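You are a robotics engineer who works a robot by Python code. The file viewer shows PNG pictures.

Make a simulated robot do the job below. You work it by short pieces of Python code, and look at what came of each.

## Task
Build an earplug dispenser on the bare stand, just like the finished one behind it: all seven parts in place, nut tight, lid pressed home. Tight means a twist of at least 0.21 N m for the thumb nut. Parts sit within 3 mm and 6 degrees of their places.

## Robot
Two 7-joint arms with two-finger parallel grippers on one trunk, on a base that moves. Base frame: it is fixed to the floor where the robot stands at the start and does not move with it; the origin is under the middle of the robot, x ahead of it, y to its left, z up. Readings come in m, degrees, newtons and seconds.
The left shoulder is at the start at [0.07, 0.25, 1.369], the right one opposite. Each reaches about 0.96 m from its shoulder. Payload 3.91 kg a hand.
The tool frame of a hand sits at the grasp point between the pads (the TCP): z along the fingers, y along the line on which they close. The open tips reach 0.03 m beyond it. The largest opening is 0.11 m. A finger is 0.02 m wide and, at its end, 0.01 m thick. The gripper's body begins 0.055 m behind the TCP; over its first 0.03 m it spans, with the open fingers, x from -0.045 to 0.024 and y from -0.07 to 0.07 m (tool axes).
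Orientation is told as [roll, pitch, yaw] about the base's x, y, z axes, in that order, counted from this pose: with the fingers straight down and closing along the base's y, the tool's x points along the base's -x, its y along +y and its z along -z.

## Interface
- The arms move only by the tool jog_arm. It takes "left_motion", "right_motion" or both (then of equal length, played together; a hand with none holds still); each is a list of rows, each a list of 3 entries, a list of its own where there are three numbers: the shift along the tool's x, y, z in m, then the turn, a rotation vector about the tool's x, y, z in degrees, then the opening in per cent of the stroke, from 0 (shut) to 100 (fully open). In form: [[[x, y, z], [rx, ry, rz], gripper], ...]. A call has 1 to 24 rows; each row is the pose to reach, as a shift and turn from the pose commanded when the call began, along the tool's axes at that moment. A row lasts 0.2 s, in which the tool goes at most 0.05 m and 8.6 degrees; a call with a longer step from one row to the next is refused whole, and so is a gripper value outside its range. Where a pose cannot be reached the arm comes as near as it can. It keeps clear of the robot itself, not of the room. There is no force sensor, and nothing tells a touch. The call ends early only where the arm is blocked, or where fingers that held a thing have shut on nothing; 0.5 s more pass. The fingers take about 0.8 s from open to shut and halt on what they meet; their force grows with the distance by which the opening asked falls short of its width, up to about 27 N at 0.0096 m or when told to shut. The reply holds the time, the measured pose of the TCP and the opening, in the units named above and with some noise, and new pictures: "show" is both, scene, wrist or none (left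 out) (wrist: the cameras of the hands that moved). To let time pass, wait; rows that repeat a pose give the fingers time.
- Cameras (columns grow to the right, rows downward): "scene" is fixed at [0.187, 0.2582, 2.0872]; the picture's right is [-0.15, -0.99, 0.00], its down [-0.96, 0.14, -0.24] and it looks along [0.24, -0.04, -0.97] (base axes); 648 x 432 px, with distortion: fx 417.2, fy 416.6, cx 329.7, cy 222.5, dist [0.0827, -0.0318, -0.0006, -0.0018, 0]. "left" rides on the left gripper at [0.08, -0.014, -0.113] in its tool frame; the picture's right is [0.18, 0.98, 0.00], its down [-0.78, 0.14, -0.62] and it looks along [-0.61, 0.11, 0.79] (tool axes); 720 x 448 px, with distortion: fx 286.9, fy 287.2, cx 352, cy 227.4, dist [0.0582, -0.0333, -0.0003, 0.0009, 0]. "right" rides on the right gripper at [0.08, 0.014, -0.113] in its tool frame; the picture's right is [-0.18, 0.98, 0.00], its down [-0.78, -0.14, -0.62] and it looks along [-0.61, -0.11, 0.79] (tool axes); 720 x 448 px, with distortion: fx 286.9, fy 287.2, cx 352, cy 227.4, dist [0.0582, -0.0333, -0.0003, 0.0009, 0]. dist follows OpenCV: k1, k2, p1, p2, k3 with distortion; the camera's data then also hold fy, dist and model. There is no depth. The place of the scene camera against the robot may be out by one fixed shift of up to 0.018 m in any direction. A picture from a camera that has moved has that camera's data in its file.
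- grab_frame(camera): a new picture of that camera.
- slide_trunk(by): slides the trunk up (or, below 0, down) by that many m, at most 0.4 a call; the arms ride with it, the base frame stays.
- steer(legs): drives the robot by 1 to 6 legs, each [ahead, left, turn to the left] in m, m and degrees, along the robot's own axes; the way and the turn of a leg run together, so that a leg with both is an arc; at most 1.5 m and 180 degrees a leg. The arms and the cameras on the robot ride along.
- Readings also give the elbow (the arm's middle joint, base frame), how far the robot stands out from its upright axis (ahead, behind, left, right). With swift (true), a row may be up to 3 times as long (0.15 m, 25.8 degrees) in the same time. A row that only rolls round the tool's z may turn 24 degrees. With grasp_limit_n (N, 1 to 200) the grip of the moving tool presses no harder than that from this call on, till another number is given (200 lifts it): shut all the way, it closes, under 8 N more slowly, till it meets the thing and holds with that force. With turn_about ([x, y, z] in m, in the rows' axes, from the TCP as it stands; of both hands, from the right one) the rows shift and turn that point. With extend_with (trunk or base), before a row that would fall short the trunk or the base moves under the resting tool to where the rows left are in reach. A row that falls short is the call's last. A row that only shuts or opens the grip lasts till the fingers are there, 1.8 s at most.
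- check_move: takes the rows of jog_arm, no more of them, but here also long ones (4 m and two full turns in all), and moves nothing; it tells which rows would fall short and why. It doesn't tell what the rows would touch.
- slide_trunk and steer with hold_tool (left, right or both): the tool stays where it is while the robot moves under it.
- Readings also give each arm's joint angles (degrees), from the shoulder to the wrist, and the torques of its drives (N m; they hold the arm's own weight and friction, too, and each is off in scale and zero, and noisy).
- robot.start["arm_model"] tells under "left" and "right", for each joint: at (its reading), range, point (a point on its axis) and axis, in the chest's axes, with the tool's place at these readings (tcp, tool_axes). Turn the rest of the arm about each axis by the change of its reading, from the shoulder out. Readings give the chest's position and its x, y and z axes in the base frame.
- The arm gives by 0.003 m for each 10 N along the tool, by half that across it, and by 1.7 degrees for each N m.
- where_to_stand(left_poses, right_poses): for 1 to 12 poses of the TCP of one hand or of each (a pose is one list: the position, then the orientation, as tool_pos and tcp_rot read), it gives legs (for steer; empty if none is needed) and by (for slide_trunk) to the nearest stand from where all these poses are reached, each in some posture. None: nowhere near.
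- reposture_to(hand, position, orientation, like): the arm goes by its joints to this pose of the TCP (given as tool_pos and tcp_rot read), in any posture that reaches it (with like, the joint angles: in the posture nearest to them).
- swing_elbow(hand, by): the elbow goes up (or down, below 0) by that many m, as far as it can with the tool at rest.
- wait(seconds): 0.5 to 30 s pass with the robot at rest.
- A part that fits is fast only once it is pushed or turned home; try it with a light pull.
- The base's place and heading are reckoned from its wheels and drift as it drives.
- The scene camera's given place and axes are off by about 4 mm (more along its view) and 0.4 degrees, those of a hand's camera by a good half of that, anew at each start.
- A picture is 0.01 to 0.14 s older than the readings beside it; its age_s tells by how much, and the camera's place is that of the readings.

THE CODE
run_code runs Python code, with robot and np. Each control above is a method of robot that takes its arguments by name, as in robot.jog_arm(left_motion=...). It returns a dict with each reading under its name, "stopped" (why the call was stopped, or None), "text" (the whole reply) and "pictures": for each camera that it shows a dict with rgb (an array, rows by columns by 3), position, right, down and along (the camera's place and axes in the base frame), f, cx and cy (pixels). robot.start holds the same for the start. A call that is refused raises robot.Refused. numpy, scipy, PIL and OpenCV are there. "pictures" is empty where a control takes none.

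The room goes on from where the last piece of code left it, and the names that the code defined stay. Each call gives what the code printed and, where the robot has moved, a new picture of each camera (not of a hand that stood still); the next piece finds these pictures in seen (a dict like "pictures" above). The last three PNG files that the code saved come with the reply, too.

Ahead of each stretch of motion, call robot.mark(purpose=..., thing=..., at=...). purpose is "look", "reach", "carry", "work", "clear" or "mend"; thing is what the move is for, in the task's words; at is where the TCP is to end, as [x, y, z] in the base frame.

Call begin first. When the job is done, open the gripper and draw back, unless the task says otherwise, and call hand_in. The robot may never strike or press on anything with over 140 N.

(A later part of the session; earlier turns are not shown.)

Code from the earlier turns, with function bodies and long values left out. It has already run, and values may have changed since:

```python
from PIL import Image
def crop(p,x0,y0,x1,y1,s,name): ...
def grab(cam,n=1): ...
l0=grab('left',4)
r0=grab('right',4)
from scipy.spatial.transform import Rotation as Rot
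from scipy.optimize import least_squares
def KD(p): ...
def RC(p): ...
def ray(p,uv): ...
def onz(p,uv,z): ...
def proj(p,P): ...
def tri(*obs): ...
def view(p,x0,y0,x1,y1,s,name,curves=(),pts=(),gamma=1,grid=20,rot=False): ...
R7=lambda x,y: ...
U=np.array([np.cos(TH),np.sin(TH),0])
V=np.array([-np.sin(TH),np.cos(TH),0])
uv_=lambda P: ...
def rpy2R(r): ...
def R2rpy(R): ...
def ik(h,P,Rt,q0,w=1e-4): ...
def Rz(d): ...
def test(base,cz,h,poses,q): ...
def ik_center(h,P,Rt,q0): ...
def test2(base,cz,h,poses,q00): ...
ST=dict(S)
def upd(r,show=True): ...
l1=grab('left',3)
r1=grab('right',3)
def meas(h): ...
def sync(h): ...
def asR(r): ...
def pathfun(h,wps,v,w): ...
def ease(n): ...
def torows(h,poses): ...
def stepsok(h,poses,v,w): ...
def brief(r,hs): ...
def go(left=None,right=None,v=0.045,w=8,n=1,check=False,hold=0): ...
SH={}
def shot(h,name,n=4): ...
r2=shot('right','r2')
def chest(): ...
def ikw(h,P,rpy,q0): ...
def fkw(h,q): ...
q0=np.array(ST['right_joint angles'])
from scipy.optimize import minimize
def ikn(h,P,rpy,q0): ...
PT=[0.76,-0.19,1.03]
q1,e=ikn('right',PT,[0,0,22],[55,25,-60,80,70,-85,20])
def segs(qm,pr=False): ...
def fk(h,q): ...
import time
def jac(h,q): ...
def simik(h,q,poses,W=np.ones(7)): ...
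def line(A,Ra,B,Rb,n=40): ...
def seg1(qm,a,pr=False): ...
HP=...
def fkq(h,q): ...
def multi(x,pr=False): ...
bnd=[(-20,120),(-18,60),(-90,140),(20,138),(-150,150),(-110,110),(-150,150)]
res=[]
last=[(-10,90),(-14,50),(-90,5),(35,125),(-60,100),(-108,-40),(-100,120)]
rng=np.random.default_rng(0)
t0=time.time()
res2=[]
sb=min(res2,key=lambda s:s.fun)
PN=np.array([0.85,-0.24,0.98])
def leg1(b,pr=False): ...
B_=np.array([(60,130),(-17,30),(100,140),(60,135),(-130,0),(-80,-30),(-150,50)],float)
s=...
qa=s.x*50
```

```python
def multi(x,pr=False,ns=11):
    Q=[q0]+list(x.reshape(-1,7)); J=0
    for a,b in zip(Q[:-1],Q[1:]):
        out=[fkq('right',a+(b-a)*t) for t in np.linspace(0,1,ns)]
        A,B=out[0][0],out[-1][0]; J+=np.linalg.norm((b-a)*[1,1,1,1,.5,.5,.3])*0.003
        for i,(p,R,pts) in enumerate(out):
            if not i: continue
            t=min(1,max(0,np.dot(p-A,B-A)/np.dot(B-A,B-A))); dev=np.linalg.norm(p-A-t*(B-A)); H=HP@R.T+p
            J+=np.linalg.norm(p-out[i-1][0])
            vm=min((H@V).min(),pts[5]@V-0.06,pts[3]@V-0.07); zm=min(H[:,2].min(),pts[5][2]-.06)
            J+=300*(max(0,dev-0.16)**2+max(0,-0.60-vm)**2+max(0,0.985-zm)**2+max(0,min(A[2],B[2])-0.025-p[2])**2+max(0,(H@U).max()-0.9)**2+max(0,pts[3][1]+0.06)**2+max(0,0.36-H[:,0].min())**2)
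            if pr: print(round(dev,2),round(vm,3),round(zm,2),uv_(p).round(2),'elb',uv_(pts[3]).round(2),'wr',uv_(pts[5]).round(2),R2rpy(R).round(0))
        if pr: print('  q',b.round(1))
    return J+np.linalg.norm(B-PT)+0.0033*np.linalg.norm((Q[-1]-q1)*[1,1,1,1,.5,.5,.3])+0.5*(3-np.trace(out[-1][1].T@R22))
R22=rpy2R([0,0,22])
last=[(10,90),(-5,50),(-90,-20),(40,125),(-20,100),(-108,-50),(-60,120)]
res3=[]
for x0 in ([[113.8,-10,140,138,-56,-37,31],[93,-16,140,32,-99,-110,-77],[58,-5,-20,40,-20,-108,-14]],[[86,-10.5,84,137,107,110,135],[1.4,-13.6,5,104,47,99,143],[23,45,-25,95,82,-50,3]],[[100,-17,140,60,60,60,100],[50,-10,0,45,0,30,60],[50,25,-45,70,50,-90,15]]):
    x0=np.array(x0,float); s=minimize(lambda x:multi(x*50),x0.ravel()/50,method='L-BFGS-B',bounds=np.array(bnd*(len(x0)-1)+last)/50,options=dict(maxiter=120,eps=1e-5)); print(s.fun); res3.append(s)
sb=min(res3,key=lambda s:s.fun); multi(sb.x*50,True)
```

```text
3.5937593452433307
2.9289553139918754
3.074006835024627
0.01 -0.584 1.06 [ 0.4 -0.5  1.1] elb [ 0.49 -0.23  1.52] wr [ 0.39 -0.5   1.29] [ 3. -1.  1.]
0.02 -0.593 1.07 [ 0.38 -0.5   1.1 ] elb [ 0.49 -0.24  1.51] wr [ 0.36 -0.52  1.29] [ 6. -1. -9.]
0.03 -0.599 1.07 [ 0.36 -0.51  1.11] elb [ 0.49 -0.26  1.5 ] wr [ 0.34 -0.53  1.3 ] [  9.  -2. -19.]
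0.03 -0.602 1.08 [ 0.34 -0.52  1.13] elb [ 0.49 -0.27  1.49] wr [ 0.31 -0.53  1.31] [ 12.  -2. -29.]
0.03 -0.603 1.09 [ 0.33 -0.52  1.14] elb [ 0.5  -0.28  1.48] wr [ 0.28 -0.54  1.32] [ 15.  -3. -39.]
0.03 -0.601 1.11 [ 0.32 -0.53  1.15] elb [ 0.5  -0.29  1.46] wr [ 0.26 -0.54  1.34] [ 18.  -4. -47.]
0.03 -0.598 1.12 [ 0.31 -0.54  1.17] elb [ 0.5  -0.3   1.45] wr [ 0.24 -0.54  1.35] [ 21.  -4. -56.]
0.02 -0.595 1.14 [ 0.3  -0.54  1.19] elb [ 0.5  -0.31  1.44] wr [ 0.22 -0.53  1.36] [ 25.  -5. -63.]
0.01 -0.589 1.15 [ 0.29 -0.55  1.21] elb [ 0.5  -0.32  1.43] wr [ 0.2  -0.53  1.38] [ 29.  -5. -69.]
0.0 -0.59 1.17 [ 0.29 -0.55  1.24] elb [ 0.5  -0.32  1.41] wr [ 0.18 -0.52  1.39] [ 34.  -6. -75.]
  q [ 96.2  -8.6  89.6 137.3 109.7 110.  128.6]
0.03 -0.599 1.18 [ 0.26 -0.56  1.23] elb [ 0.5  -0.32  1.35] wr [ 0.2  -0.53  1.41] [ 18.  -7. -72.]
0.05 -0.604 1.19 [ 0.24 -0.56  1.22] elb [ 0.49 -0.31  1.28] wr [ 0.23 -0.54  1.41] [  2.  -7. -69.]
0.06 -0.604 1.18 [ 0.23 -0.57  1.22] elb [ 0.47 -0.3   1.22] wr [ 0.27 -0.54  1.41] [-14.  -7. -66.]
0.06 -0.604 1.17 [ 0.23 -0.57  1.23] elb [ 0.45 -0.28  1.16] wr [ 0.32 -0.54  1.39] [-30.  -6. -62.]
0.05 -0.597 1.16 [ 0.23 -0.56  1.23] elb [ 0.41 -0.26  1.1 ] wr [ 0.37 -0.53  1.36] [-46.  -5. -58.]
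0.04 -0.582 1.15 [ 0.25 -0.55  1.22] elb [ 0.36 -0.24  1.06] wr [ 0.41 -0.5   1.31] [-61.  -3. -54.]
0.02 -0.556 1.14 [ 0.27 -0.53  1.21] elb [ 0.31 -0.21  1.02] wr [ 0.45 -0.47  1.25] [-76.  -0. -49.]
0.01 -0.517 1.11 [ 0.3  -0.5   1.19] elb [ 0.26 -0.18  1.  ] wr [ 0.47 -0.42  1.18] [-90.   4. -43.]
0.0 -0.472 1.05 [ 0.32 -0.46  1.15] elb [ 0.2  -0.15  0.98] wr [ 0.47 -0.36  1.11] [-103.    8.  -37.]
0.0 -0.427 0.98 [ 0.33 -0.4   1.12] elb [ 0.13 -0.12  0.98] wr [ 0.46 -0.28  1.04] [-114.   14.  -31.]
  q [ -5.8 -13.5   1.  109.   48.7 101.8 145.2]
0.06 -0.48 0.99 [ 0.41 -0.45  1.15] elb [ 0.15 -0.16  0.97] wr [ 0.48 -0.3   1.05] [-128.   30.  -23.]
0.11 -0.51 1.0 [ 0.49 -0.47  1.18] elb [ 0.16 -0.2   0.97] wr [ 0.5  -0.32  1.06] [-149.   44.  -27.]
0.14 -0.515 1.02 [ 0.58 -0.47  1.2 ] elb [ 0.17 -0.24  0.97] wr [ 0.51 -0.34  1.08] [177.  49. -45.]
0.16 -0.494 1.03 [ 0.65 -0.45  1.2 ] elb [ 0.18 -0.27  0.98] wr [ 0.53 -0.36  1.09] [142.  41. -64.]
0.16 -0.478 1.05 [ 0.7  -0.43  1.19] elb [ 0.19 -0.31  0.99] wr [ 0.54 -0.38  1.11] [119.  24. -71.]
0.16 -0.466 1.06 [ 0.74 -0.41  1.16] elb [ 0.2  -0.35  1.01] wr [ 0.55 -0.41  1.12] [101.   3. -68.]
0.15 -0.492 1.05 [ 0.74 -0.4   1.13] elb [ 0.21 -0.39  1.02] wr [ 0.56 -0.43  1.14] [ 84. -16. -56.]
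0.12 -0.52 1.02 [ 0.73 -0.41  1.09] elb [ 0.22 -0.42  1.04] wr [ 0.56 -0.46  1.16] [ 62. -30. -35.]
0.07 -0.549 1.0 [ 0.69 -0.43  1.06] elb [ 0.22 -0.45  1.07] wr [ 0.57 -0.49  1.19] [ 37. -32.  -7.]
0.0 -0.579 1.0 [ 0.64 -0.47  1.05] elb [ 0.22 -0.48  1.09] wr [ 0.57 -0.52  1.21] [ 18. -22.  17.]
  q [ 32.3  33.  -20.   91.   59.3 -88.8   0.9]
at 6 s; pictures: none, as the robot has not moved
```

```python
multi(res3[2].x*50,True)
```

```text
0.01 -0.573 1.04 [ 0.47 -0.49  1.08] elb [ 0.49 -0.23  1.51] wr [ 0.47 -0.51  1.27] [ 5. -0. 23.]
0.02 -0.588 1.03 [ 0.51 -0.49  1.07] elb [ 0.5  -0.25  1.49] wr [ 0.52 -0.53  1.26] [10. -0. 33.]
0.02 -0.599 1.01 [ 0.55 -0.49  1.06] elb [ 0.5  -0.26  1.47] wr [ 0.57 -0.54  1.24] [15. -1. 43.]
0.02 -0.604 1.0 [ 0.58 -0.49  1.05] elb [ 0.5  -0.27  1.45] wr [ 0.61 -0.54  1.23] [20. -0. 53.]
0.02 -0.604 0.99 [ 0.61 -0.48  1.05] elb [ 0.51 -0.28  1.43] wr [ 0.66 -0.54  1.22] [24. -0. 62.]
0.02 -0.599 0.99 [ 0.63 -0.48  1.05] elb [ 0.51 -0.29  1.41] wr [ 0.7  -0.54  1.21] [29.  1. 71.]
0.02 -0.599 0.98 [ 0.65 -0.48  1.05] elb [ 0.51 -0.29  1.38] wr [ 0.74 -0.53  1.21] [33.  2. 80.]
0.02 -0.595 0.98 [ 0.66 -0.47  1.05] elb [ 0.51 -0.3   1.36] wr [ 0.77 -0.51  1.2 ] [37.  3. 88.]
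0.01 -0.585 0.99 [ 0.67 -0.47  1.05] elb [ 0.5  -0.31  1.34] wr [ 0.79 -0.49  1.2 ] [40.  5. 96.]
0.0 -0.572 0.99 [ 0.68 -0.46  1.06] elb [ 0.5  -0.32  1.31] wr [ 0.81 -0.47  1.2 ] [ 44.   7. 103.]
  q [ 83.7  -8.7 136.3  20.   27.8 110.   74.6]
0.04 -0.59 0.98 [ 0.67 -0.5   1.05] elb [ 0.5  -0.32  1.3 ] wr [ 0.81 -0.48  1.18] [ 46.  13. 107.]
0.07 -0.602 0.98 [ 0.66 -0.52  1.05] elb [ 0.49 -0.31  1.28] wr [ 0.8  -0.48  1.17] [ 49.  19. 112.]
0.09 -0.605 0.99 [ 0.66 -0.55  1.06] elb [ 0.49 -0.31  1.26] wr [ 0.8  -0.48  1.16] [ 53.  24. 119.]
0.1 -0.599 1.0 [ 0.66 -0.56  1.06] elb [ 0.49 -0.3   1.25] wr [ 0.8  -0.47  1.15] [ 58.  29. 127.]
0.11 -0.602 1.01 [ 0.67 -0.57  1.07] elb [ 0.48 -0.3   1.23] wr [ 0.8  -0.46  1.14] [ 65.  32. 137.]
0.1 -0.602 1.01 [ 0.68 -0.56  1.08] elb [ 0.48 -0.29  1.22] wr [ 0.81 -0.43  1.13] [ 72.  34. 148.]
0.09 -0.593 1.01 [ 0.7  -0.55  1.09] elb [ 0.47 -0.28  1.2 ] wr [ 0.81 -0.4   1.11] [ 80.  34. 160.]
0.07 -0.575 1.0 [ 0.72 -0.53  1.09] elb [ 0.47 -0.27  1.19] wr [ 0.81 -0.37  1.1 ] [ 88.  32. 172.]
0.04 -0.547 1.0 [ 0.74 -0.5   1.09] elb [ 0.46 -0.25  1.17] wr [ 0.81 -0.33  1.07] [  96.   28. -177.]
0.0 -0.512 0.98 [ 0.76 -0.47  1.08] elb [ 0.45 -0.24  1.16] wr [ 0.8  -0.28  1.04] [ 102.   22. -167.]
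  q [ 53.7 -14.3  -3.6  20.   75.3  98.9  36.7]
0.07 -0.563 0.99 [ 0.8  -0.52  1.1 ] elb [ 0.44 -0.27  1.14] wr [ 0.79 -0.34  1.05] [ 105.   19. -151.]
0.12 -0.594 1.0 [ 0.83 -0.55  1.12] elb [ 0.42 -0.29  1.12] wr [ 0.77 -0.38  1.06] [ 108.   12. -136.]
0.15 -0.604 1.02 [ 0.86 -0.56  1.14] elb [ 0.4  -0.32  1.11] wr [ 0.75 -0.42  1.08] [ 110.    1. -122.]
0.16 -0.598 1.03 [ 0.87 -0.56  1.15] elb [ 0.37 -0.34  1.09] wr [ 0.73 -0.45  1.09] [ 108.  -13. -108.]
0.15 -0.589 1.05 [ 0.88 -0.54  1.15] elb [ 0.35 -0.36  1.08] wr [ 0.7  -0.47  1.11] [103. -27. -94.]
0.12 -0.586 1.05 [ 0.86 -0.51  1.13] elb [ 0.32 -0.38  1.07] wr [ 0.67 -0.49  1.12] [ 91. -41. -77.]
0.08 -0.577 1.04 [ 0.83 -0.49  1.1 ] elb [ 0.29 -0.4   1.07] wr [ 0.65 -0.49  1.14] [ 69. -50. -50.]
0.03 -0.566 1.02 [ 0.78 -0.47  1.06] elb [ 0.26 -0.42  1.06] wr [ 0.62 -0.49  1.16] [ 39. -50. -18.]
0.02 -0.556 1.0 [ 0.71 -0.47  1.03] elb [ 0.23 -0.44  1.06] wr [ 0.59 -0.48  1.17] [ 15. -40.   7.]
0.0 -0.547 0.98 [ 0.63 -0.47  1.01] elb [ 0.2  -0.46  1.07] wr [ 0.56 -0.47  1.19] [  1. -24.  22.]
  q [ 26.9  29.9 -20.   96.3  38.2 -86.5   0.4]
at 6 s; pictures: none, as the robot has not moved
```

```python
QQ=(res3[2].x*50).reshape(-1,7)
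robot.mark(purpose='reach',thing='spout',at=[0.826,-0.179,0.875])
for qv in QQ:
    p,R,_=fkw('right',qv); u_,s_,vt_=np.linalg.svd(R)
    r=upd(robot.reposture_to(hand='right',position=p.tolist(),orientation=R2rpy(u_@vt_).tolist(),like=qv.tolist()),False)
    sync('right'); brief(r,['right']); dq=np.array(ST['right_joint angles'])-qv; print('dq',dq.round(1))
    if r['stopped'] or np.abs(dq).max()>8: break
r3=shot('right','r3')
```

```text
t 10.3 stopped: None
  right [ 0.8064 -0.1669  1.06  ] [44.0, 6.8, 102.4] gap 0.11 meas-cmd mm [0. 0. 0.] 
    q [85.7, -11.2, 133.2, 26.1, 30.4, 108.0, 72.6] tq [31.72, 0.22, -3.03, -4.3, -0.28, 0.55, -0.11] elbow uv [ 0.504 -0.304  1.324]
  chest [0.1237, 0.101, 1.3657] {}
dq [ 2.  -2.5 -3.1  6.1  2.6 -2.  -2. ]
Traceback (most recent call last):
  File "code22", line 6, in <module>
    r=upd(robot.reposture_to(hand='right',position=p.tolist(),orientation=R2rpy(u_@vt_).tolist(),like=qv.tolist()),False)
          ~~~~~~~~~~~~~~~~~~^^^^^^^^^^^^^^^^^^^^^^^^^^^^^^^^^^^^^^^^^^^^^^^^^^^^^^^^^^^^^^^^^^^^^^^^^^^^^^^^^^^^^^
Refused: it found no way there; nothing moved
at 10 s; pictures: scene, right
```

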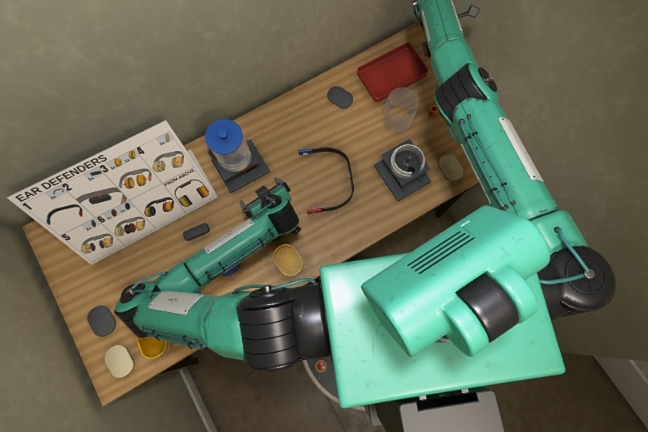

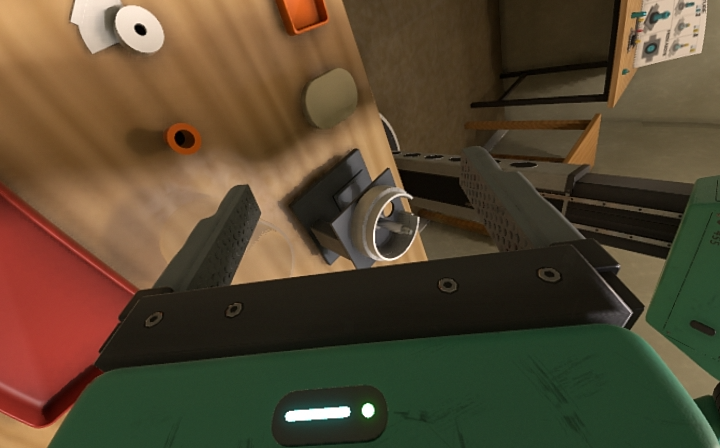

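```python
r3=shot('right','r3')
q0=np.array(ST['right_joint angles']); cC,RC_=chest()
print(fkw('right',q0)[0]-meas('right')[0])
bnd=[(-20,120),(-12,60),(-90,135),(34,130),(-150,150),(-104,104),(-150,150)]
last=[(10,90),(0,50),(-90,-20),(40,125),(-20,100),(-104,-50),(-60,120)]
res4=[]
for x0 in ([[50,-12,-4,34,75,99,36],[27,30,-20,96,38,-86,0]],[[50,-10,0,45,0,30,60],[50,25,-45,70,50,-90,15]],[[50,-10,20,35,0,-40,60],[50,25,-45,70,50,-90,15]]):
    x0=np.array(x0,float); s=minimize(lambda x:multi(x*50),x0.ravel()/50,method='L-BFGS-B',bounds=np.array(bnd*(len(x0)-1)+last)/50,options=dict(maxiter=120,eps=1e-5)); print(s.fun); res4.append(s)
sb=min(res4,key=lambda s:s.fun); multi(sb.x*50,True)
view(r3,50,0,250,170,6,'a.png')
```

```text
[-0.0037 -0.0001  0.0019]
2.752348928267063
3.099121665769425
2.7522838575349553
0.04 -0.596 0.99 [ 0.66 -0.5   1.06] elb [ 0.5 -0.3  1.3] wr [ 0.8  -0.49  1.19] [43. 15. 97.]
0.07 -0.612 1.0 [ 0.66 -0.52  1.06] elb [ 0.5  -0.3   1.29] wr [ 0.79 -0.51  1.19] [40. 23. 93.]
0.09 -0.617 1.01 [ 0.66 -0.55  1.06] elb [ 0.5  -0.3   1.27] wr [ 0.79 -0.52  1.2 ] [35. 31. 89.]
0.1 -0.611 1.02 [ 0.66 -0.56  1.07] elb [ 0.49 -0.3   1.25] wr [ 0.79 -0.51  1.2 ] [28. 37. 85.]
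0.1 -0.616 1.04 [ 0.68 -0.56  1.08] elb [ 0.49 -0.29  1.24] wr [ 0.8  -0.49  1.21] [21. 43. 82.]
0.09 -0.607 1.05 [ 0.7  -0.55  1.08] elb [ 0.48 -0.29  1.22] wr [ 0.81 -0.46  1.21] [13. 47. 80.]
0.08 -0.582 1.05 [ 0.73 -0.52  1.08] elb [ 0.48 -0.28  1.2 ] wr [ 0.82 -0.41  1.2 ] [ 6. 51. 80.]
0.07 -0.543 1.05 [ 0.75 -0.49  1.06] elb [ 0.47 -0.27  1.18] wr [ 0.83 -0.36  1.18] [ 1. 54. 82.]
0.04 -0.49 1.02 [ 0.77 -0.44  1.04] elb [ 0.46 -0.26  1.16] wr [ 0.83 -0.3   1.14] [-1. 56. 88.]
0.0 -0.429 0.98 [ 0.77 -0.39  1.  ] elb [ 0.45 -0.25  1.14] wr [ 0.82 -0.23  1.1 ] [-1. 58. 96.]
  q [ 52.6 -12.  -28.5  34.  139.6 104.  104.1]
0.07 -0.473 0.99 [ 0.8  -0.44  1.01] elb [ 0.42 -0.27  1.12] wr [ 0.79 -0.27  1.09] [ -8.  67. 107.]
0.12 -0.533 1.01 [ 0.82 -0.48  1.04] elb [ 0.4  -0.3   1.09] wr [ 0.77 -0.31  1.08] [  7.  79. 137.]
0.15 -0.561 1.01 [ 0.83 -0.5   1.08] elb [ 0.37 -0.32  1.07] wr [ 0.74 -0.34  1.07] [  98.   77. -119.]
0.17 -0.554 1.01 [ 0.83 -0.5   1.11] elb [ 0.33 -0.34  1.05] wr [ 0.7  -0.37  1.07] [112.  56. -93.]
0.16 -0.516 1.01 [ 0.83 -0.48  1.12] elb [ 0.3  -0.36  1.04] wr [ 0.66 -0.39  1.07] [110.  33. -84.]
0.14 -0.486 1.01 [ 0.81 -0.45  1.12] elb [ 0.26 -0.38  1.03] wr [ 0.63 -0.41  1.07] [105.   8. -76.]
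0.1 -0.486 1.01 [ 0.77 -0.42  1.1 ] elb [ 0.22 -0.4   1.03] wr [ 0.59 -0.42  1.08] [ 96. -17. -68.]
0.06 -0.495 1.0 [ 0.73 -0.4   1.06] elb [ 0.18 -0.42  1.03] wr [ 0.55 -0.43  1.09] [ 79. -41. -52.]
0.03 -0.503 0.98 [ 0.68 -0.41  1.03] elb [ 0.14 -0.43  1.03] wr [ 0.51 -0.43  1.1 ] [ 44. -55. -19.]
0.0 -0.518 0.98 [ 0.62 -0.43  1.  ] elb [ 0.11 -0.45  1.05] wr [ 0.47 -0.43  1.12] [  0. -50.  23.]
  q [ 10.9  35.1 -20.  108.8  33.5 -53.9   5.9]
at 10 s; pictures: a.png
```

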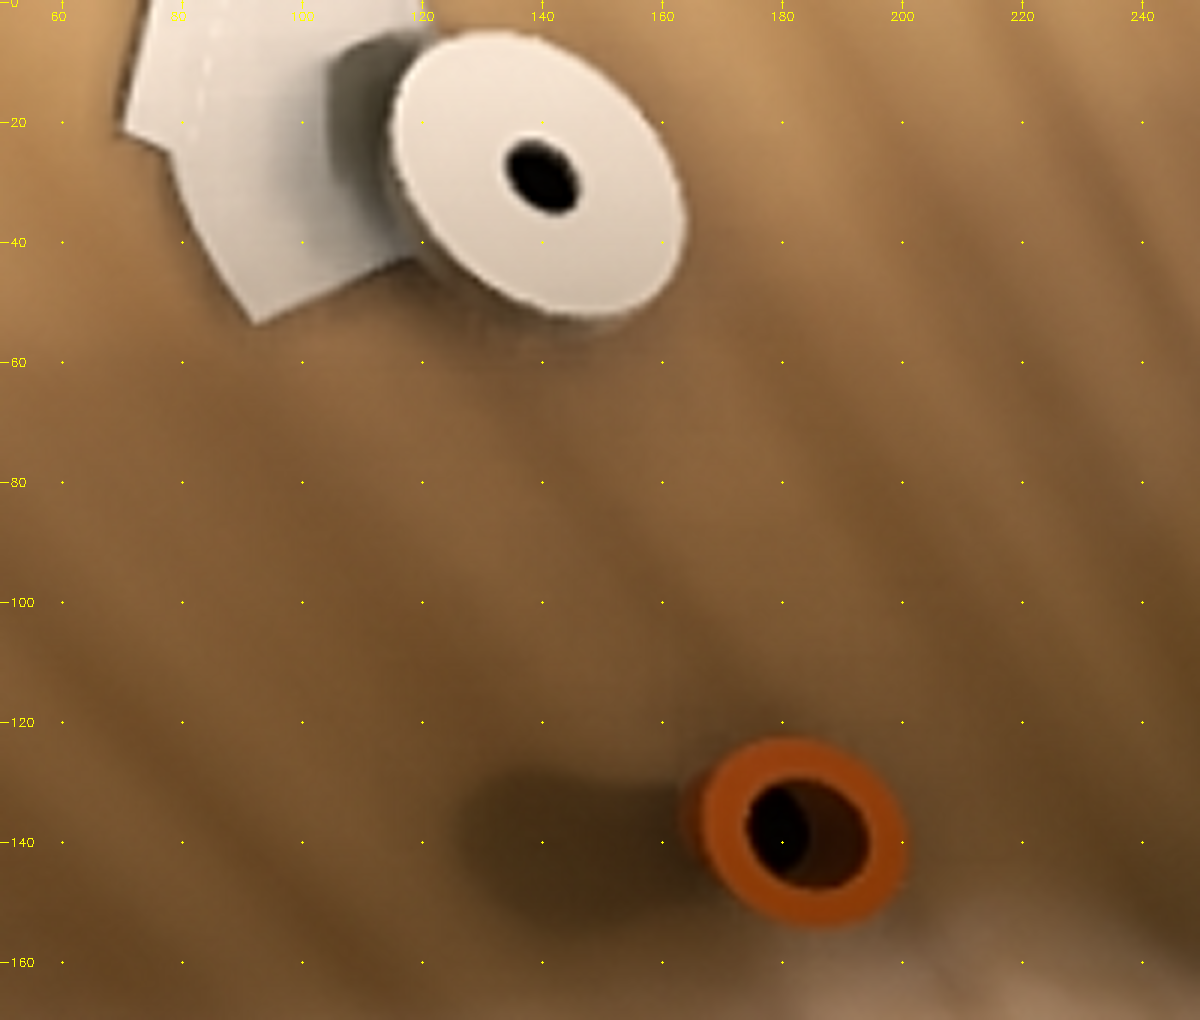

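```python
QQ=(sb.x*50).reshape(-1,7)
for qv in QQ:
    p,R,_=fkw('right',qv); u_,s_,vt_=np.linalg.svd(R)
    r=upd(robot.reposture_to(hand='right',position=p.tolist(),orientation=R2rpy(u_@vt_).tolist(),like=qv.tolist()),False)
    sync('right'); brief(r,['right']); dq=np.array(ST['right_joint angles'])-qv; print('dq',dq.round(1))
    shot('right','r4' if 'r4' not in SH else 'r5')
    if r['stopped'] or np.abs(dq).max()>8: break
```

```text
t 15.8 stopped: None
  right [ 0.8608 -0.0631  1.0001] [-0.4, 58.5, 96.1] gap 0.11 meas-cmd mm [0. 0. 0.] 
    q [50.9, -13.3, -23.2, 35.9, 133.3, 103.5, 102.2] tq [27.42, -4.34, 1.16, 8.6, -0.81, 0.01, -0.04] elbow uv [ 0.441 -0.237  1.139]
  chest [0.1227, 0.1011, 1.3687] {}
dq [-1.7 -1.3  5.3  1.9 -6.3 -0.5 -1.9]
t 20.9 stopped: None
  right [ 0.7308 -0.1588  1.0025] [0.3, -50.3, 22.5] gap 0.11 meas-cmd mm [0. 0. 0.] 
    q [10.8, 35.3, -20.3, 109.6, 32.9, -54.2, 6.8] tq [12.73, 8.85, 6.61, 8.03, 0.01, 0.59, 0.02] elbow uv [ 0.105 -0.454  1.049]
  chest [0.1218, 0.0985, 1.3684] {}
dq [-0.1  0.2 -0.3  0.8 -0.6 -0.3  0.9]
at 21 s; pictures: scene, right
```

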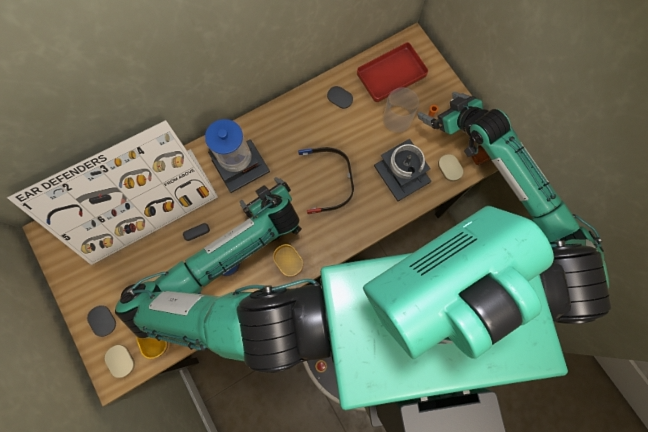

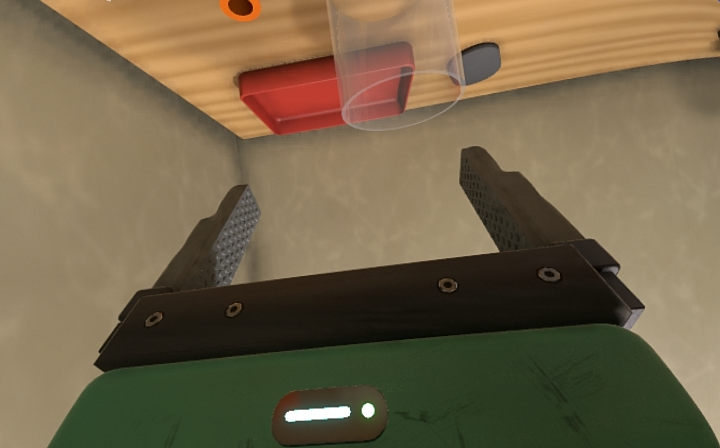

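```python
r4=SH['r4'];r5=SH['r5']
print('spout top',tri((r2,(405,246)),(r3,(184,138.5)),(r5,(240,6))))
print('cover top',tri((r2,(352,238.3)),(r3,(140,29))))
view(r4,0,0,720,448,2,'a.png',gamma=0.8)
view(r3,280,135,440,280,7,'b.png',gamma=0.7,grid=10)
view(r1,540,150,710,300,7,'c.png',gamma=0.7,grid=10)
```

```text
spout top (array([ 0.8174, -0.1955,  0.8318]), [0.0031, 0.0019, 0.0018])
cover top (array([ 0.8193, -0.2861,  0.8167]), [0.0025, 0.0025])
at 21 s; pictures: a.png, b.png, c.png
```

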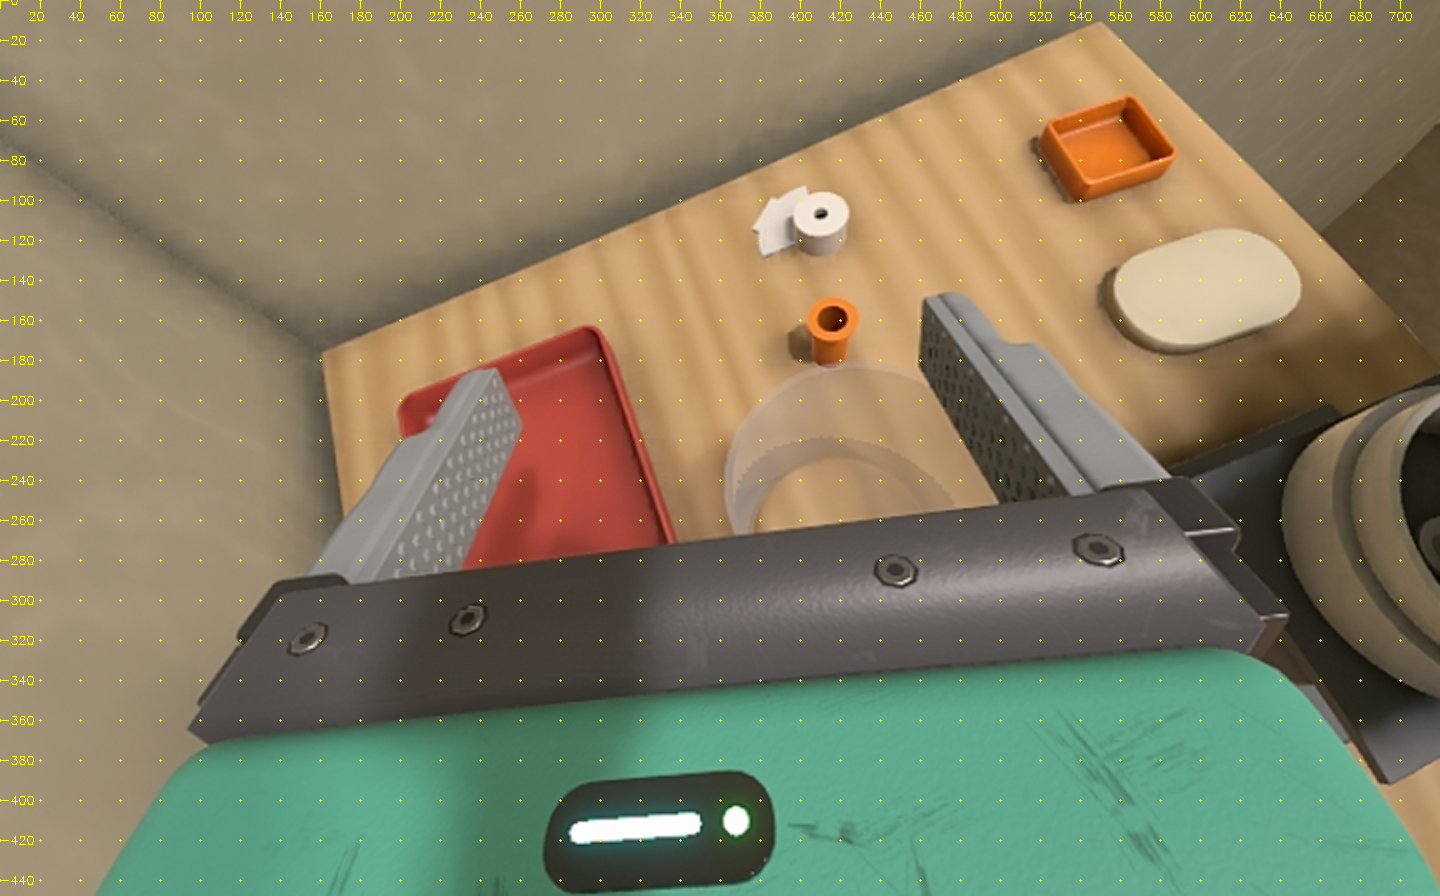

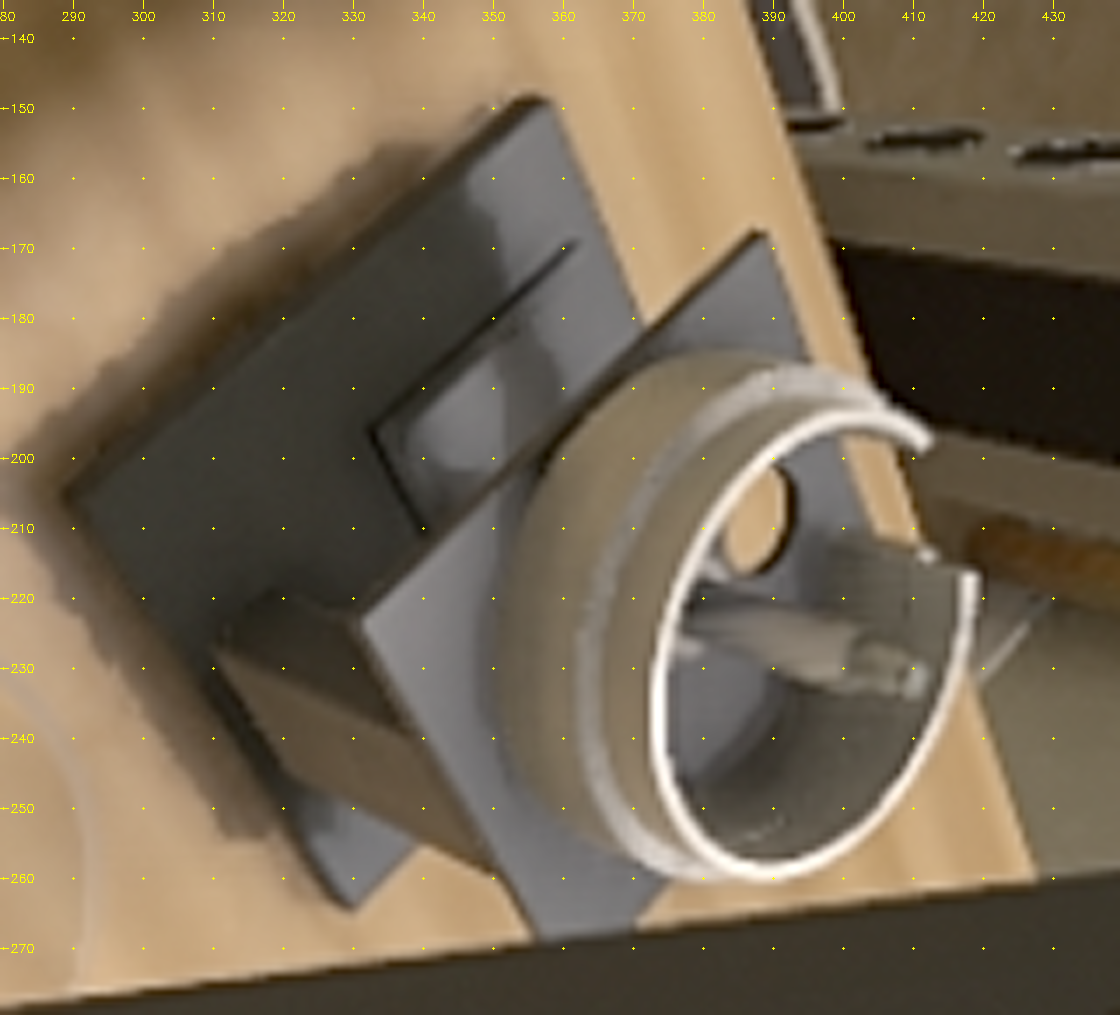

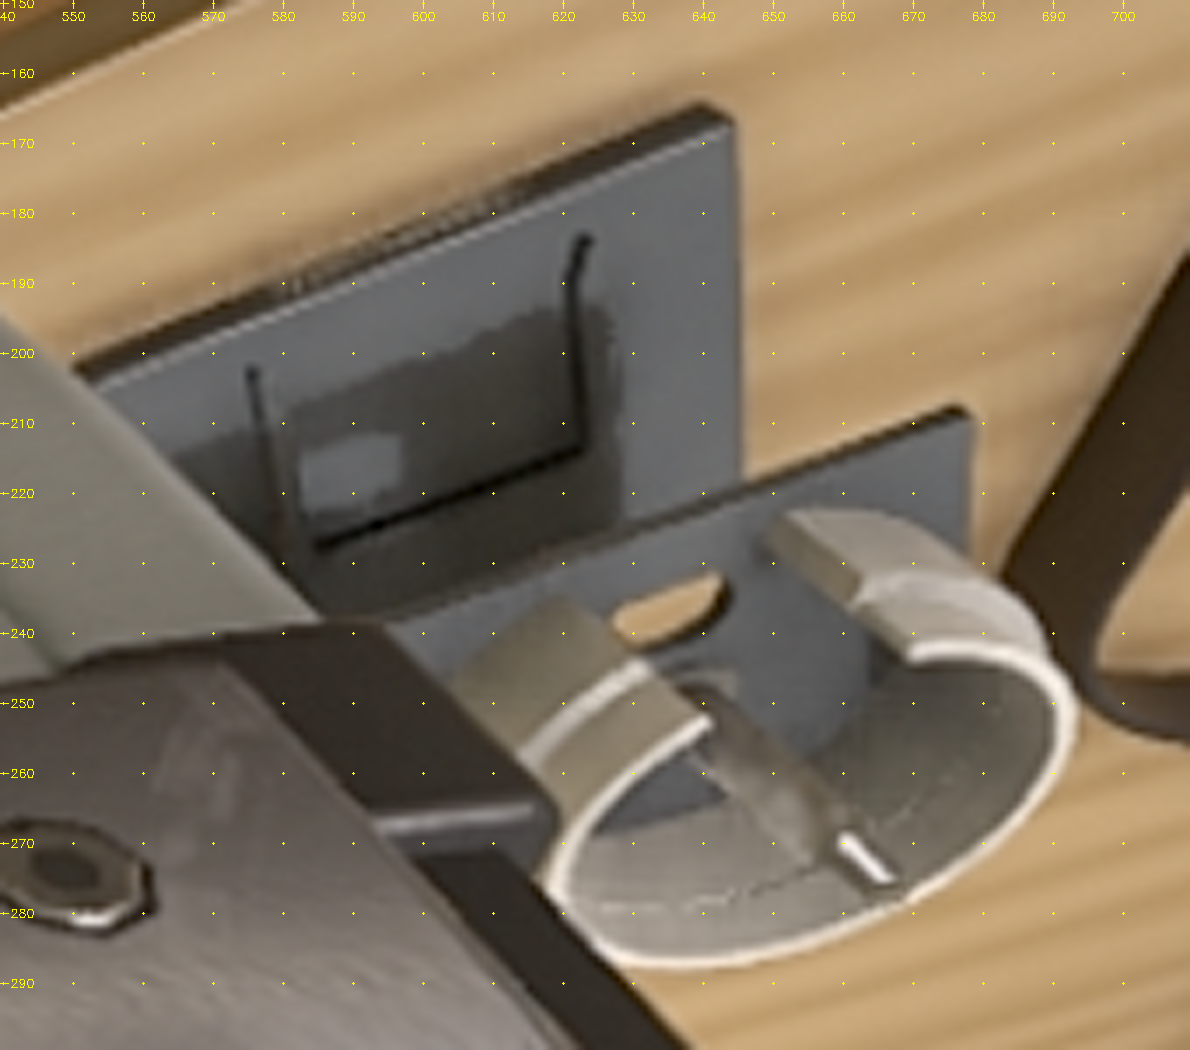

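```python
for i in range(3):
    p=robot.grab_frame(camera='right')['pictures']['right']; print(p['position'],p['along'],p['age_s'])
SH.update(r0=r0,r1=r1,l0=l0,l1=l1)
for n in ['r2','r3','r4','r5','l2']:
    p=SH[n]; t,R=p['tcp']; print(n,R.T@(p['position']-t),RC(p)@R)
OBS={
 'spout':{'r2':(405,246),'r3':(184,138.5),'r4':(416,159.3),'r5':(240,6)},
 'cover':{'r2':(352,238.3),'r3':(140,29),'r4':(410.3,106.5)},
 'deckFR':{'r2':(513.7,121.8),'r3':(389.3,168)},
 'deckFL':{'r2':(631.2,84.2),'r1':(678.7,209.5)},
 'baseFR':{'r2':(476.5,86.5),'r3':(358,149.3),'r4':(670,206)},
 'stud':{'r2':(602.3,175.3),'r3':(410.3,231.6),'r1':(665,277)},
 'gapR':{'r2':(572.5,133.3),'r3':(412,197.6),'r1':(640.8,253)},
 'gapL':{'r2':(613.5,120.3),'r3':(417.7,216.4),'r1':(669.5,242.8)},
 'hole':{'r2':(572,126.5),'r3':(388,208.6),'r1':(635.5,237.7)},
 'tblFR':{'r2':(238,109),'r4':(550,10.5),'r1':(373.5,238)},
 'tblBR':{'r4':(160.5,176),'r5':(243,138.5)},
}
for k,o in OBS.items(): print(k,tri(*[(SH[n],uv) for n,uv in o.items()]))
view(r2,180,130,560,300,4,'a.png',curves=[ (np.array([[.01,s*.055,-.02],[.01,s*.055,.03],[-.01,s*.055,.03],[-.01,s*.055,-.02]])@r2['tcp'][1].T+r2['tcp'][0]) for s in(1,-1)])
```

```text
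[ 0.5969 -0.199   1.0129] [ 0.9584  0.2829 -0.0381] 0.043
[ 0.5969 -0.199   1.0129] [ 0.9584  0.2829 -0.0381] 0.043
[ 0.5969 -0.199   1.0129] [ 0.9584  0.2829 -0.0381] 0.043
r2 [ 0.0808  0.0142 -0.1132] [[-0.1752  0.9845 -0.0016]
 [-0.7774 -0.1394 -0.6134]
 [-0.6041 -0.1062  0.7898]]
r3 [ 0.0806  0.0153 -0.1132] [[-0.1816  0.9834 -0.0031]
 [-0.7733 -0.1448 -0.6172]
 [-0.6074 -0.1097  0.7868]]
r4 [ 0.0793  0.0162 -0.1142] [[-0.1775  0.9841  0.0033]
 [-0.7762 -0.138  -0.6152]
 [-0.605  -0.1118  0.7884]]
r5 [ 0.0808  0.0147 -0.1136] [[-0.1782  0.984  -0.0001]
 [-0.7757 -0.1405 -0.6152]
 [-0.6054 -0.1096  0.7883]]
l2 [ 0.0803 -0.016  -0.115 ] [[ 0.179   0.9839 -0.0013]
 [-0.7763  0.1404 -0.6145]
 [-0.6044  0.111   0.7889]]
spout (array([ 0.8157, -0.1961,  0.834 ]), [0.0031, 0.0028, 0.0023, 0.0022])
cover (array([ 0.8178, -0.2862,  0.8188]), [0.0027, 0.0031, 0.0018])
deckFR (array([ 0.5904, -0.1218,  0.8897]), [0.0011, 0.0011])
deckFL (array([ 0.55  , -0.026 ,  0.8959]), [0.0004, 0.0004])
baseFR (array([ 0.5721, -0.1385,  0.8105]), [0.0014, 0.0033, 0.0041])
stud (array([ 0.6209, -0.0527,  0.9487]), [0.0021, 0.0008, 0.0015])
gapR (array([ 0.5886, -0.0842,  0.9282]), [0.0014, 0.0022, 0.0013])
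gapL (array([ 0.5761, -0.0524,  0.9277]), [0.0015, 0.0018, 0.0012])
hole (array([ 0.5956, -0.0615,  0.8908]), [0.0036, 0.0035, 0.002])
tblFR (array([ 0.6133, -0.445 ,  0.7977]), [0.0013, 0.0034, 0.0033])
tblBR (array([ 1.1835, -0.2216,  0.7927]), [0.0028, 0.0028])
at 21 s; pictures: a.png
```

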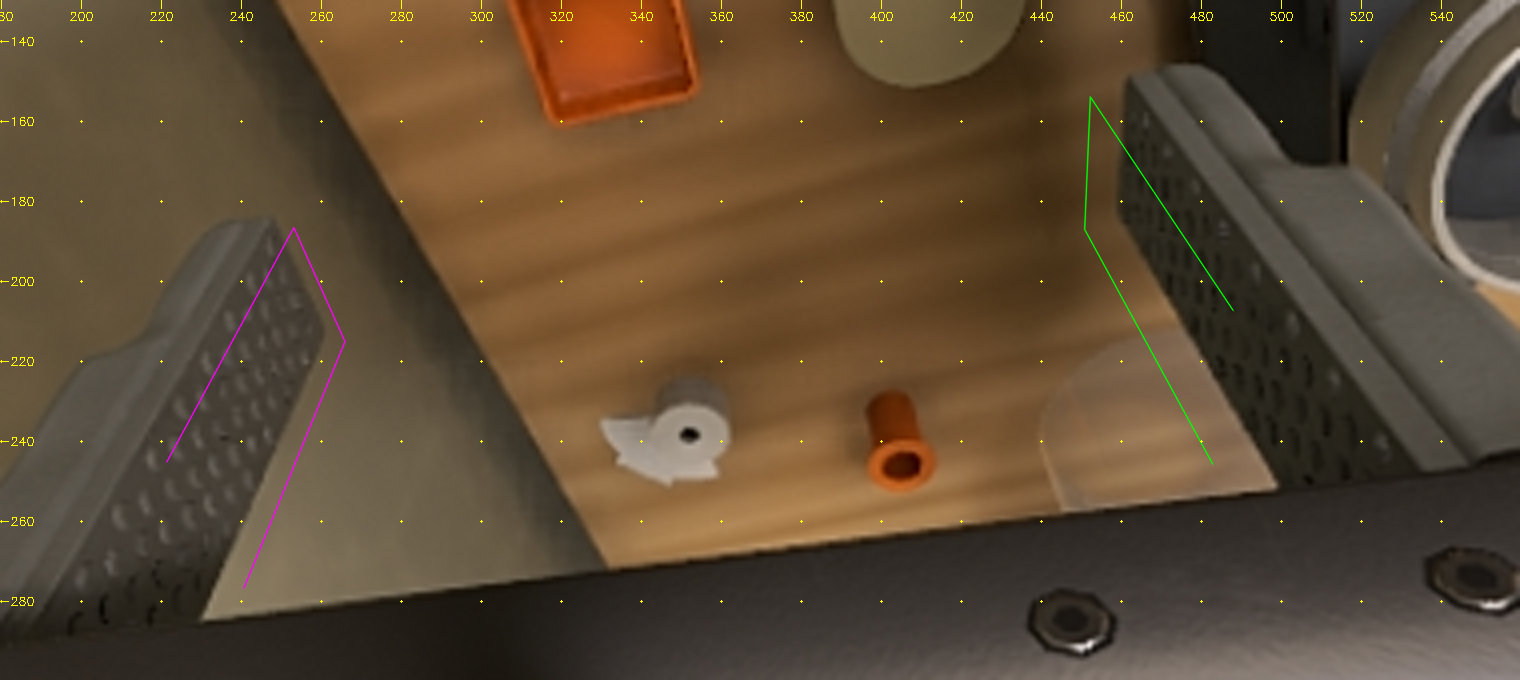

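```python
def nomR(h):
    s=1 if h=='right' else -1
    M=np.array([[-0.1775*s,0.9841,0],[-0.7762,-0.14*s,-0.6147],[-0.605,-0.1091*s,0.7887]]); u,_,vt=np.linalg.svd(M); return u@vt
NOM={'right':(np.array([0.0803,0.0145,-0.1134]),nomR('right')),'left':(np.array([0.0803,-0.0145,-0.1134]),nomR('left'))}
for n,p in SH.items():
    p['hand']={'r':'right','l':'left','s':'scene'}[n[0]]
CAL={'right':np.zeros(7),'left':np.zeros(7),'scene':np.zeros(7)}
def cal(p,x=None):
    if isinstance(p,str): p=SH[p]
    if x is None: x=CAL[p['hand']]
    M=RC(p); q=dict(p); q['position']=np.array(p['position'])+M.T@x[:3]; M2=Rot.from_rotvec(x[3:6]).as_matrix()@M
    q['right'],q['down'],q['along']=M2; q['f']=p['f']*(1+x[6]); q['fy']=p['fy']*(1+x[6]); return q
def toolcam(p,x=None):
    if isinstance(p,str): p=SH[p]
    q=dict(p); q['position']=NOM[p['hand']][0]; q['right'],q['down'],q['along']=NOM[p['hand']][1]; return cal(q,x)
def camtcp(p):
    if isinstance(p,str): p=SH[p]
    t,M=NOM[p['hand']]; R=RC(p).T@M; return np.array(p['position'])-R@t,R
FT={(1,1):(461.5,148.5),(-1,1):(459.5,184.5),(1,-1):(248.3,184.3),(-1,-1):(260.8,213)}
names=list(OBS)
def f(x,fs):
    c=x[:7]; cams={n:cal(n,c) for n in('r1','r2','r3','r4','r5')}; out=[]
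    for i,k in enumerate(names):
        for n,uv in OBS[k].items(): out+=list((proj(cams[n],x[10+3*i:13+3*i])[0]-uv)/0.5)
    tc=toolcam('r2',c)
    for (a,b),uv in FT.items(): out+=list((proj(tc,[a*x[7],b*x[8],x[9]])[0]-uv)/0.7)
    return np.r_[out,c[:2]/0.003,c[2]/0.006,c[3:6]/0.005,c[6]/fs,(x[7]-.01)/.003,(x[8]-.055)/.0005,(x[9]-.03)/.004]
x0=np.r_[np.zeros(7),.01,.055,.03,np.concatenate([tri(*[(SH[n],uv) for n,uv in OBS[k].items()])[0] for k in names])]
for fs in (0.01,1e-5):
    s=least_squares(f,x0,args=(fs,),x_scale=0.001); sd=np.sqrt(np.diag(np.linalg.inv(s.jac.T@s.jac)))
    print(s.cost*2,len(s.fun)-len(x0),s.x[:10],sd[:10]); 
for i,k in enumerate(names): print(k,s.x[10+3*i:13+3*i])
print(s.fun.round(1))
CAL['right']=s.x[:7]
for n in ['r2','r3','r4','r5','l2']: print(n,camtcp(n)[0],R2rpy(camtcp(n)[1]),SH[n]['tcp'][0])
```

```text
139.87499566335316 37 [-0.0005 -0.0014  0.0112  0.0045  0.      0.0027 -0.0163  0.0098  0.0556  0.0302] [0.0004 0.0006 0.0011 0.0013 0.002  0.0009 0.0044 0.0002 0.0003 0.0008]
153.4631627211763 37 [-0.0016 -0.0017  0.0074  0.0048 -0.0059  0.0027 -0.      0.01    0.0562  0.0309] [0.0003 0.0006 0.0005 0.0014 0.0012 0.0009 0.     0.0002 0.0003 0.0008]
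spout [ 0.8155 -0.1944  0.8373]
cover [ 0.817  -0.2828  0.8196]
deckFR [ 0.5925 -0.1228  0.8895]
deckFL [ 0.553  -0.0257  0.8905]
baseFR [ 0.575  -0.1388  0.8124]
stud [ 0.6215 -0.0541  0.9466]
gapR [ 0.59   -0.0854  0.9261]
gapL [ 0.5773 -0.0539  0.9255]
hole [ 0.596  -0.0623  0.8893]
tblFR [ 0.6178 -0.4427  0.7963]
tblBR [ 1.1687 -0.2155  0.801 ]
[-0.8  0.7 -0.2  0.4  0.5 -0.2  0.2 -0.2 -0.6  0.4 -0.5  0.4  1.1  0.   1.4  0.3 -1.  -1.8  0.5  0.1 -0.7 -0.   4.8 -1.8  1.5 -0.4 -3.4 -2.8 -1.2
 -0.  -1.2 -1.5  3.   0.2  1.   0.2 -0.2 -0.3 -1.1  0.   0.9  0.6 -0.5 -1.  -0.4 -0.4 -2.2  1.1  1.7  1.   1.6 -2.2 -2.1 -1.2  1.1  3.2  0.6  4.9
  0.1  0.2 -0.2  0.3 -0.5  1.2 -1.1 -0.6 -0.8 -0.5  0.8  0.9 -0.5 -0.6  1.2  1.  -1.2  0.5 -0.  -0.   2.4  0.2]
r2 [ 0.5762 -0.2916  1.0895] [-0.0901  0.1827 12.2337] [ 0.5769 -0.2916  1.0898]
r3 [ 0.8059 -0.1669  1.0606] [ 44.1051   6.8167 102.0785] [ 0.8064 -0.1669  1.06  ]
r4 [ 0.8594 -0.062   0.9997] [-0.5983 58.5    96.0951] [ 0.8608 -0.0631  1.0001]
r5 [ 0.7303 -0.1589  1.0023] [  0.3486 -50.3366  22.4357] [ 0.7308 -0.1588  1.0025]
l2 [0.5769 0.3895 0.9297] [ -0.1083 -41.8686  27.2156] [0.5773 0.3911 0.9286]
at 21 s; pictures: none, as the robot has not moved
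```

```python
from scipy.ndimage import map_coordinates, gaussian_filter
def circ(c,z,r,a0=0,a1=360,n=72):
    a=np.radians(np.linspace(a0,a1,n)); return np.stack([c[0]+r*np.cos(a),c[1]+r*np.sin(a),np.full(n,z)],1)
def seg(A,B,n=12): return np.linspace(np.array(A,float),np.array(B,float),n)
def sil(p,c,r,z0,z1,side,n=10):
    d=np.array(p['position'][:2])-c[:2]; a=np.arctan2(d[1],d[0])+side*np.arccos(min(1,r/np.linalg.norm(d)))
    q=np.array(c[:2])+r*np.array([np.cos(a),np.sin(a)]); return seg([*q,z0],[*q,z1],n)
def az(p,c):
    d=np.array(p['position'][:2])-c[:2]; return np.degrees(np.arctan2(d[1],d[0]))
def findedges(p,C,srch,thr):
    uv=proj(p,C); t=np.gradient(uv,axis=0); t/=np.linalg.norm(t,axis=1)[:,None]+1e-12; nr=np.stack([t[:,1],-t[:,0]],1)
    s=np.arange(-srch-0.5,srch+0.51,0.1); P=uv[:,None,:]+s[None,:,None]*nr[:,None,:]
    img=gaussian_filter(p['rgb'].astype(float),(0.6,0.6,0))
    prof=np.stack([map_coordinates(img[...,c],[P[...,1],P[...,0]],order=3,mode='nearest') for c in range(3)],-1)
    g=np.linalg.norm(np.gradient(prof,0.1,axis=1),axis=2); i=g.argmax(1); gm=g.max(1)
    E=uv+s[i][:,None]*nr; H,W=p['rgb'].shape[:2]
    ok=(i>2)&(i<len(s)-3)&(gm>thr)&(E[:,0]>1)&(E[:,0]<W-2)&(E[:,1]>1)&(E[:,1]<H-2)
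    return E,nr,ok
def fit(model,x0,srchs=(3,1.5,1),thr=8,prior=None,pr=True):
    x=np.array(x0,float)
    for sr in srchs:
        ED=[findedges(p,C,sr,thr) for p,C in model(x)]
        def f(x):
            o=[np.sum((proj(p,C)-E)*nr,1)[ok] for (p,C),(E,nr,ok) in zip(model(x),ED)]
            if prior: o.append(np.atleast_1d(prior(x)))
            return np.concatenate(o)
        s=least_squares(f,x,loss='cauchy',f_scale=0.5,x_scale=0.001,max_nfev=40); x=s.x
    if pr: print('fit',x.round(5).tolist(),'n',[int(e[2].sum()) for e in ED],'med',[round(float(np.median(np.abs(np.sum((proj(p,C)-E)*nr,1)[ok]))),2) if ok.any() else None for (p,C),(E,nr,ok) in zip(model(x),ED)])
    return x
def show(p,curves,name,pad=12,size=900,gamma=0.8,**k):
    uv=proj(p,np.vstack(curves)); lo=np.maximum(uv.min(0)-pad,0); hi=np.minimum(uv.max(0)+pad,p['rgb'].shape[1::-1]); s=size/max(hi-lo)
    view(p,*lo,*hi,s,name,curves=curves,gamma=gamma,grid=10 if s>5 else 20,**k)
def montage(files,name):
    ims=[Image.open(f) for f in files]; W=sum(i.width for i in ims); H=max(i.height for i in ims); M=Image.new('RGB',(W,H)); x=0
    for i in ims: M.paste(i,(x,0)); x+=i.width
    M.save(name)
def showm(items,name,size=520,**k):
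    G={}
    for p,C in items: G.setdefault(id(p['rgb']),(p,[]))[1].append(C)
    fs=[]
    for i,(p,Cs) in enumerate(G.values()): show(p,Cs,f'_m{i}.bmp',size=size,**k); fs.append(f'_m{i}.bmp')
    montage(fs,name)
c={n:cal(n) for n in SH}
def m_sp(x):
    o=[]
    for n in('r2','r3','r4','r5'): o+=[(c[n],circ(x,x[2],x[3])),(c[n],circ(x,x[2],x[4]))]
    for n in('r2','r4'):
        a=az(c[n],x); o+=[(c[n],circ(x,x[6],x[5],a-80,a+80,16))]+[(c[n],sil(c[n],x,x[5],x[6]+.003,x[6]+.018,sd)) for sd in(1,-1)]
    return o
xs=fit(m_sp,[0.8155,-0.1944,0.8373,0.012,0.007,0.009,0.8]); showm(m_sp(xs),'a.png',size=400)
def m_rg(x):
    o=[]
    for n in('r1','r2','r3'): o+=[(c[n],circ(x,x[2],x[3],-128,172)),(c[n],circ(x,x[2],x[4],-128,172))]
    return o
xr=fit(m_rg,[0.6205,-0.054,0.926,0.0395,0.042],srchs=(1.2,1,1)); showm(m_rg(xr),'b.png')
```

```text
fit [0.81527, -0.19432, 0.8377, 0.00825, 0.00825, 0.00973, 0.79877] n [72, 72, 72, 72, 72, 72, 49, 49, 16, 10, 10, 16, 10, 6] med [0.3, 0.3, 0.11, 0.11, 0.5, 0.5, 0.09, 0.09, 0.2, 0.02, 0.78, 0.4, 0.48, 1.32]
fit [0.62148, -0.05379, 0.92572, 0.04263, 0.04263] n [67, 66, 71, 71, 65, 65] med [0.23, 0.25, 0.46, 0.48, 0.29, 0.25]
at 21 s; pictures: a.png, b.png
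```

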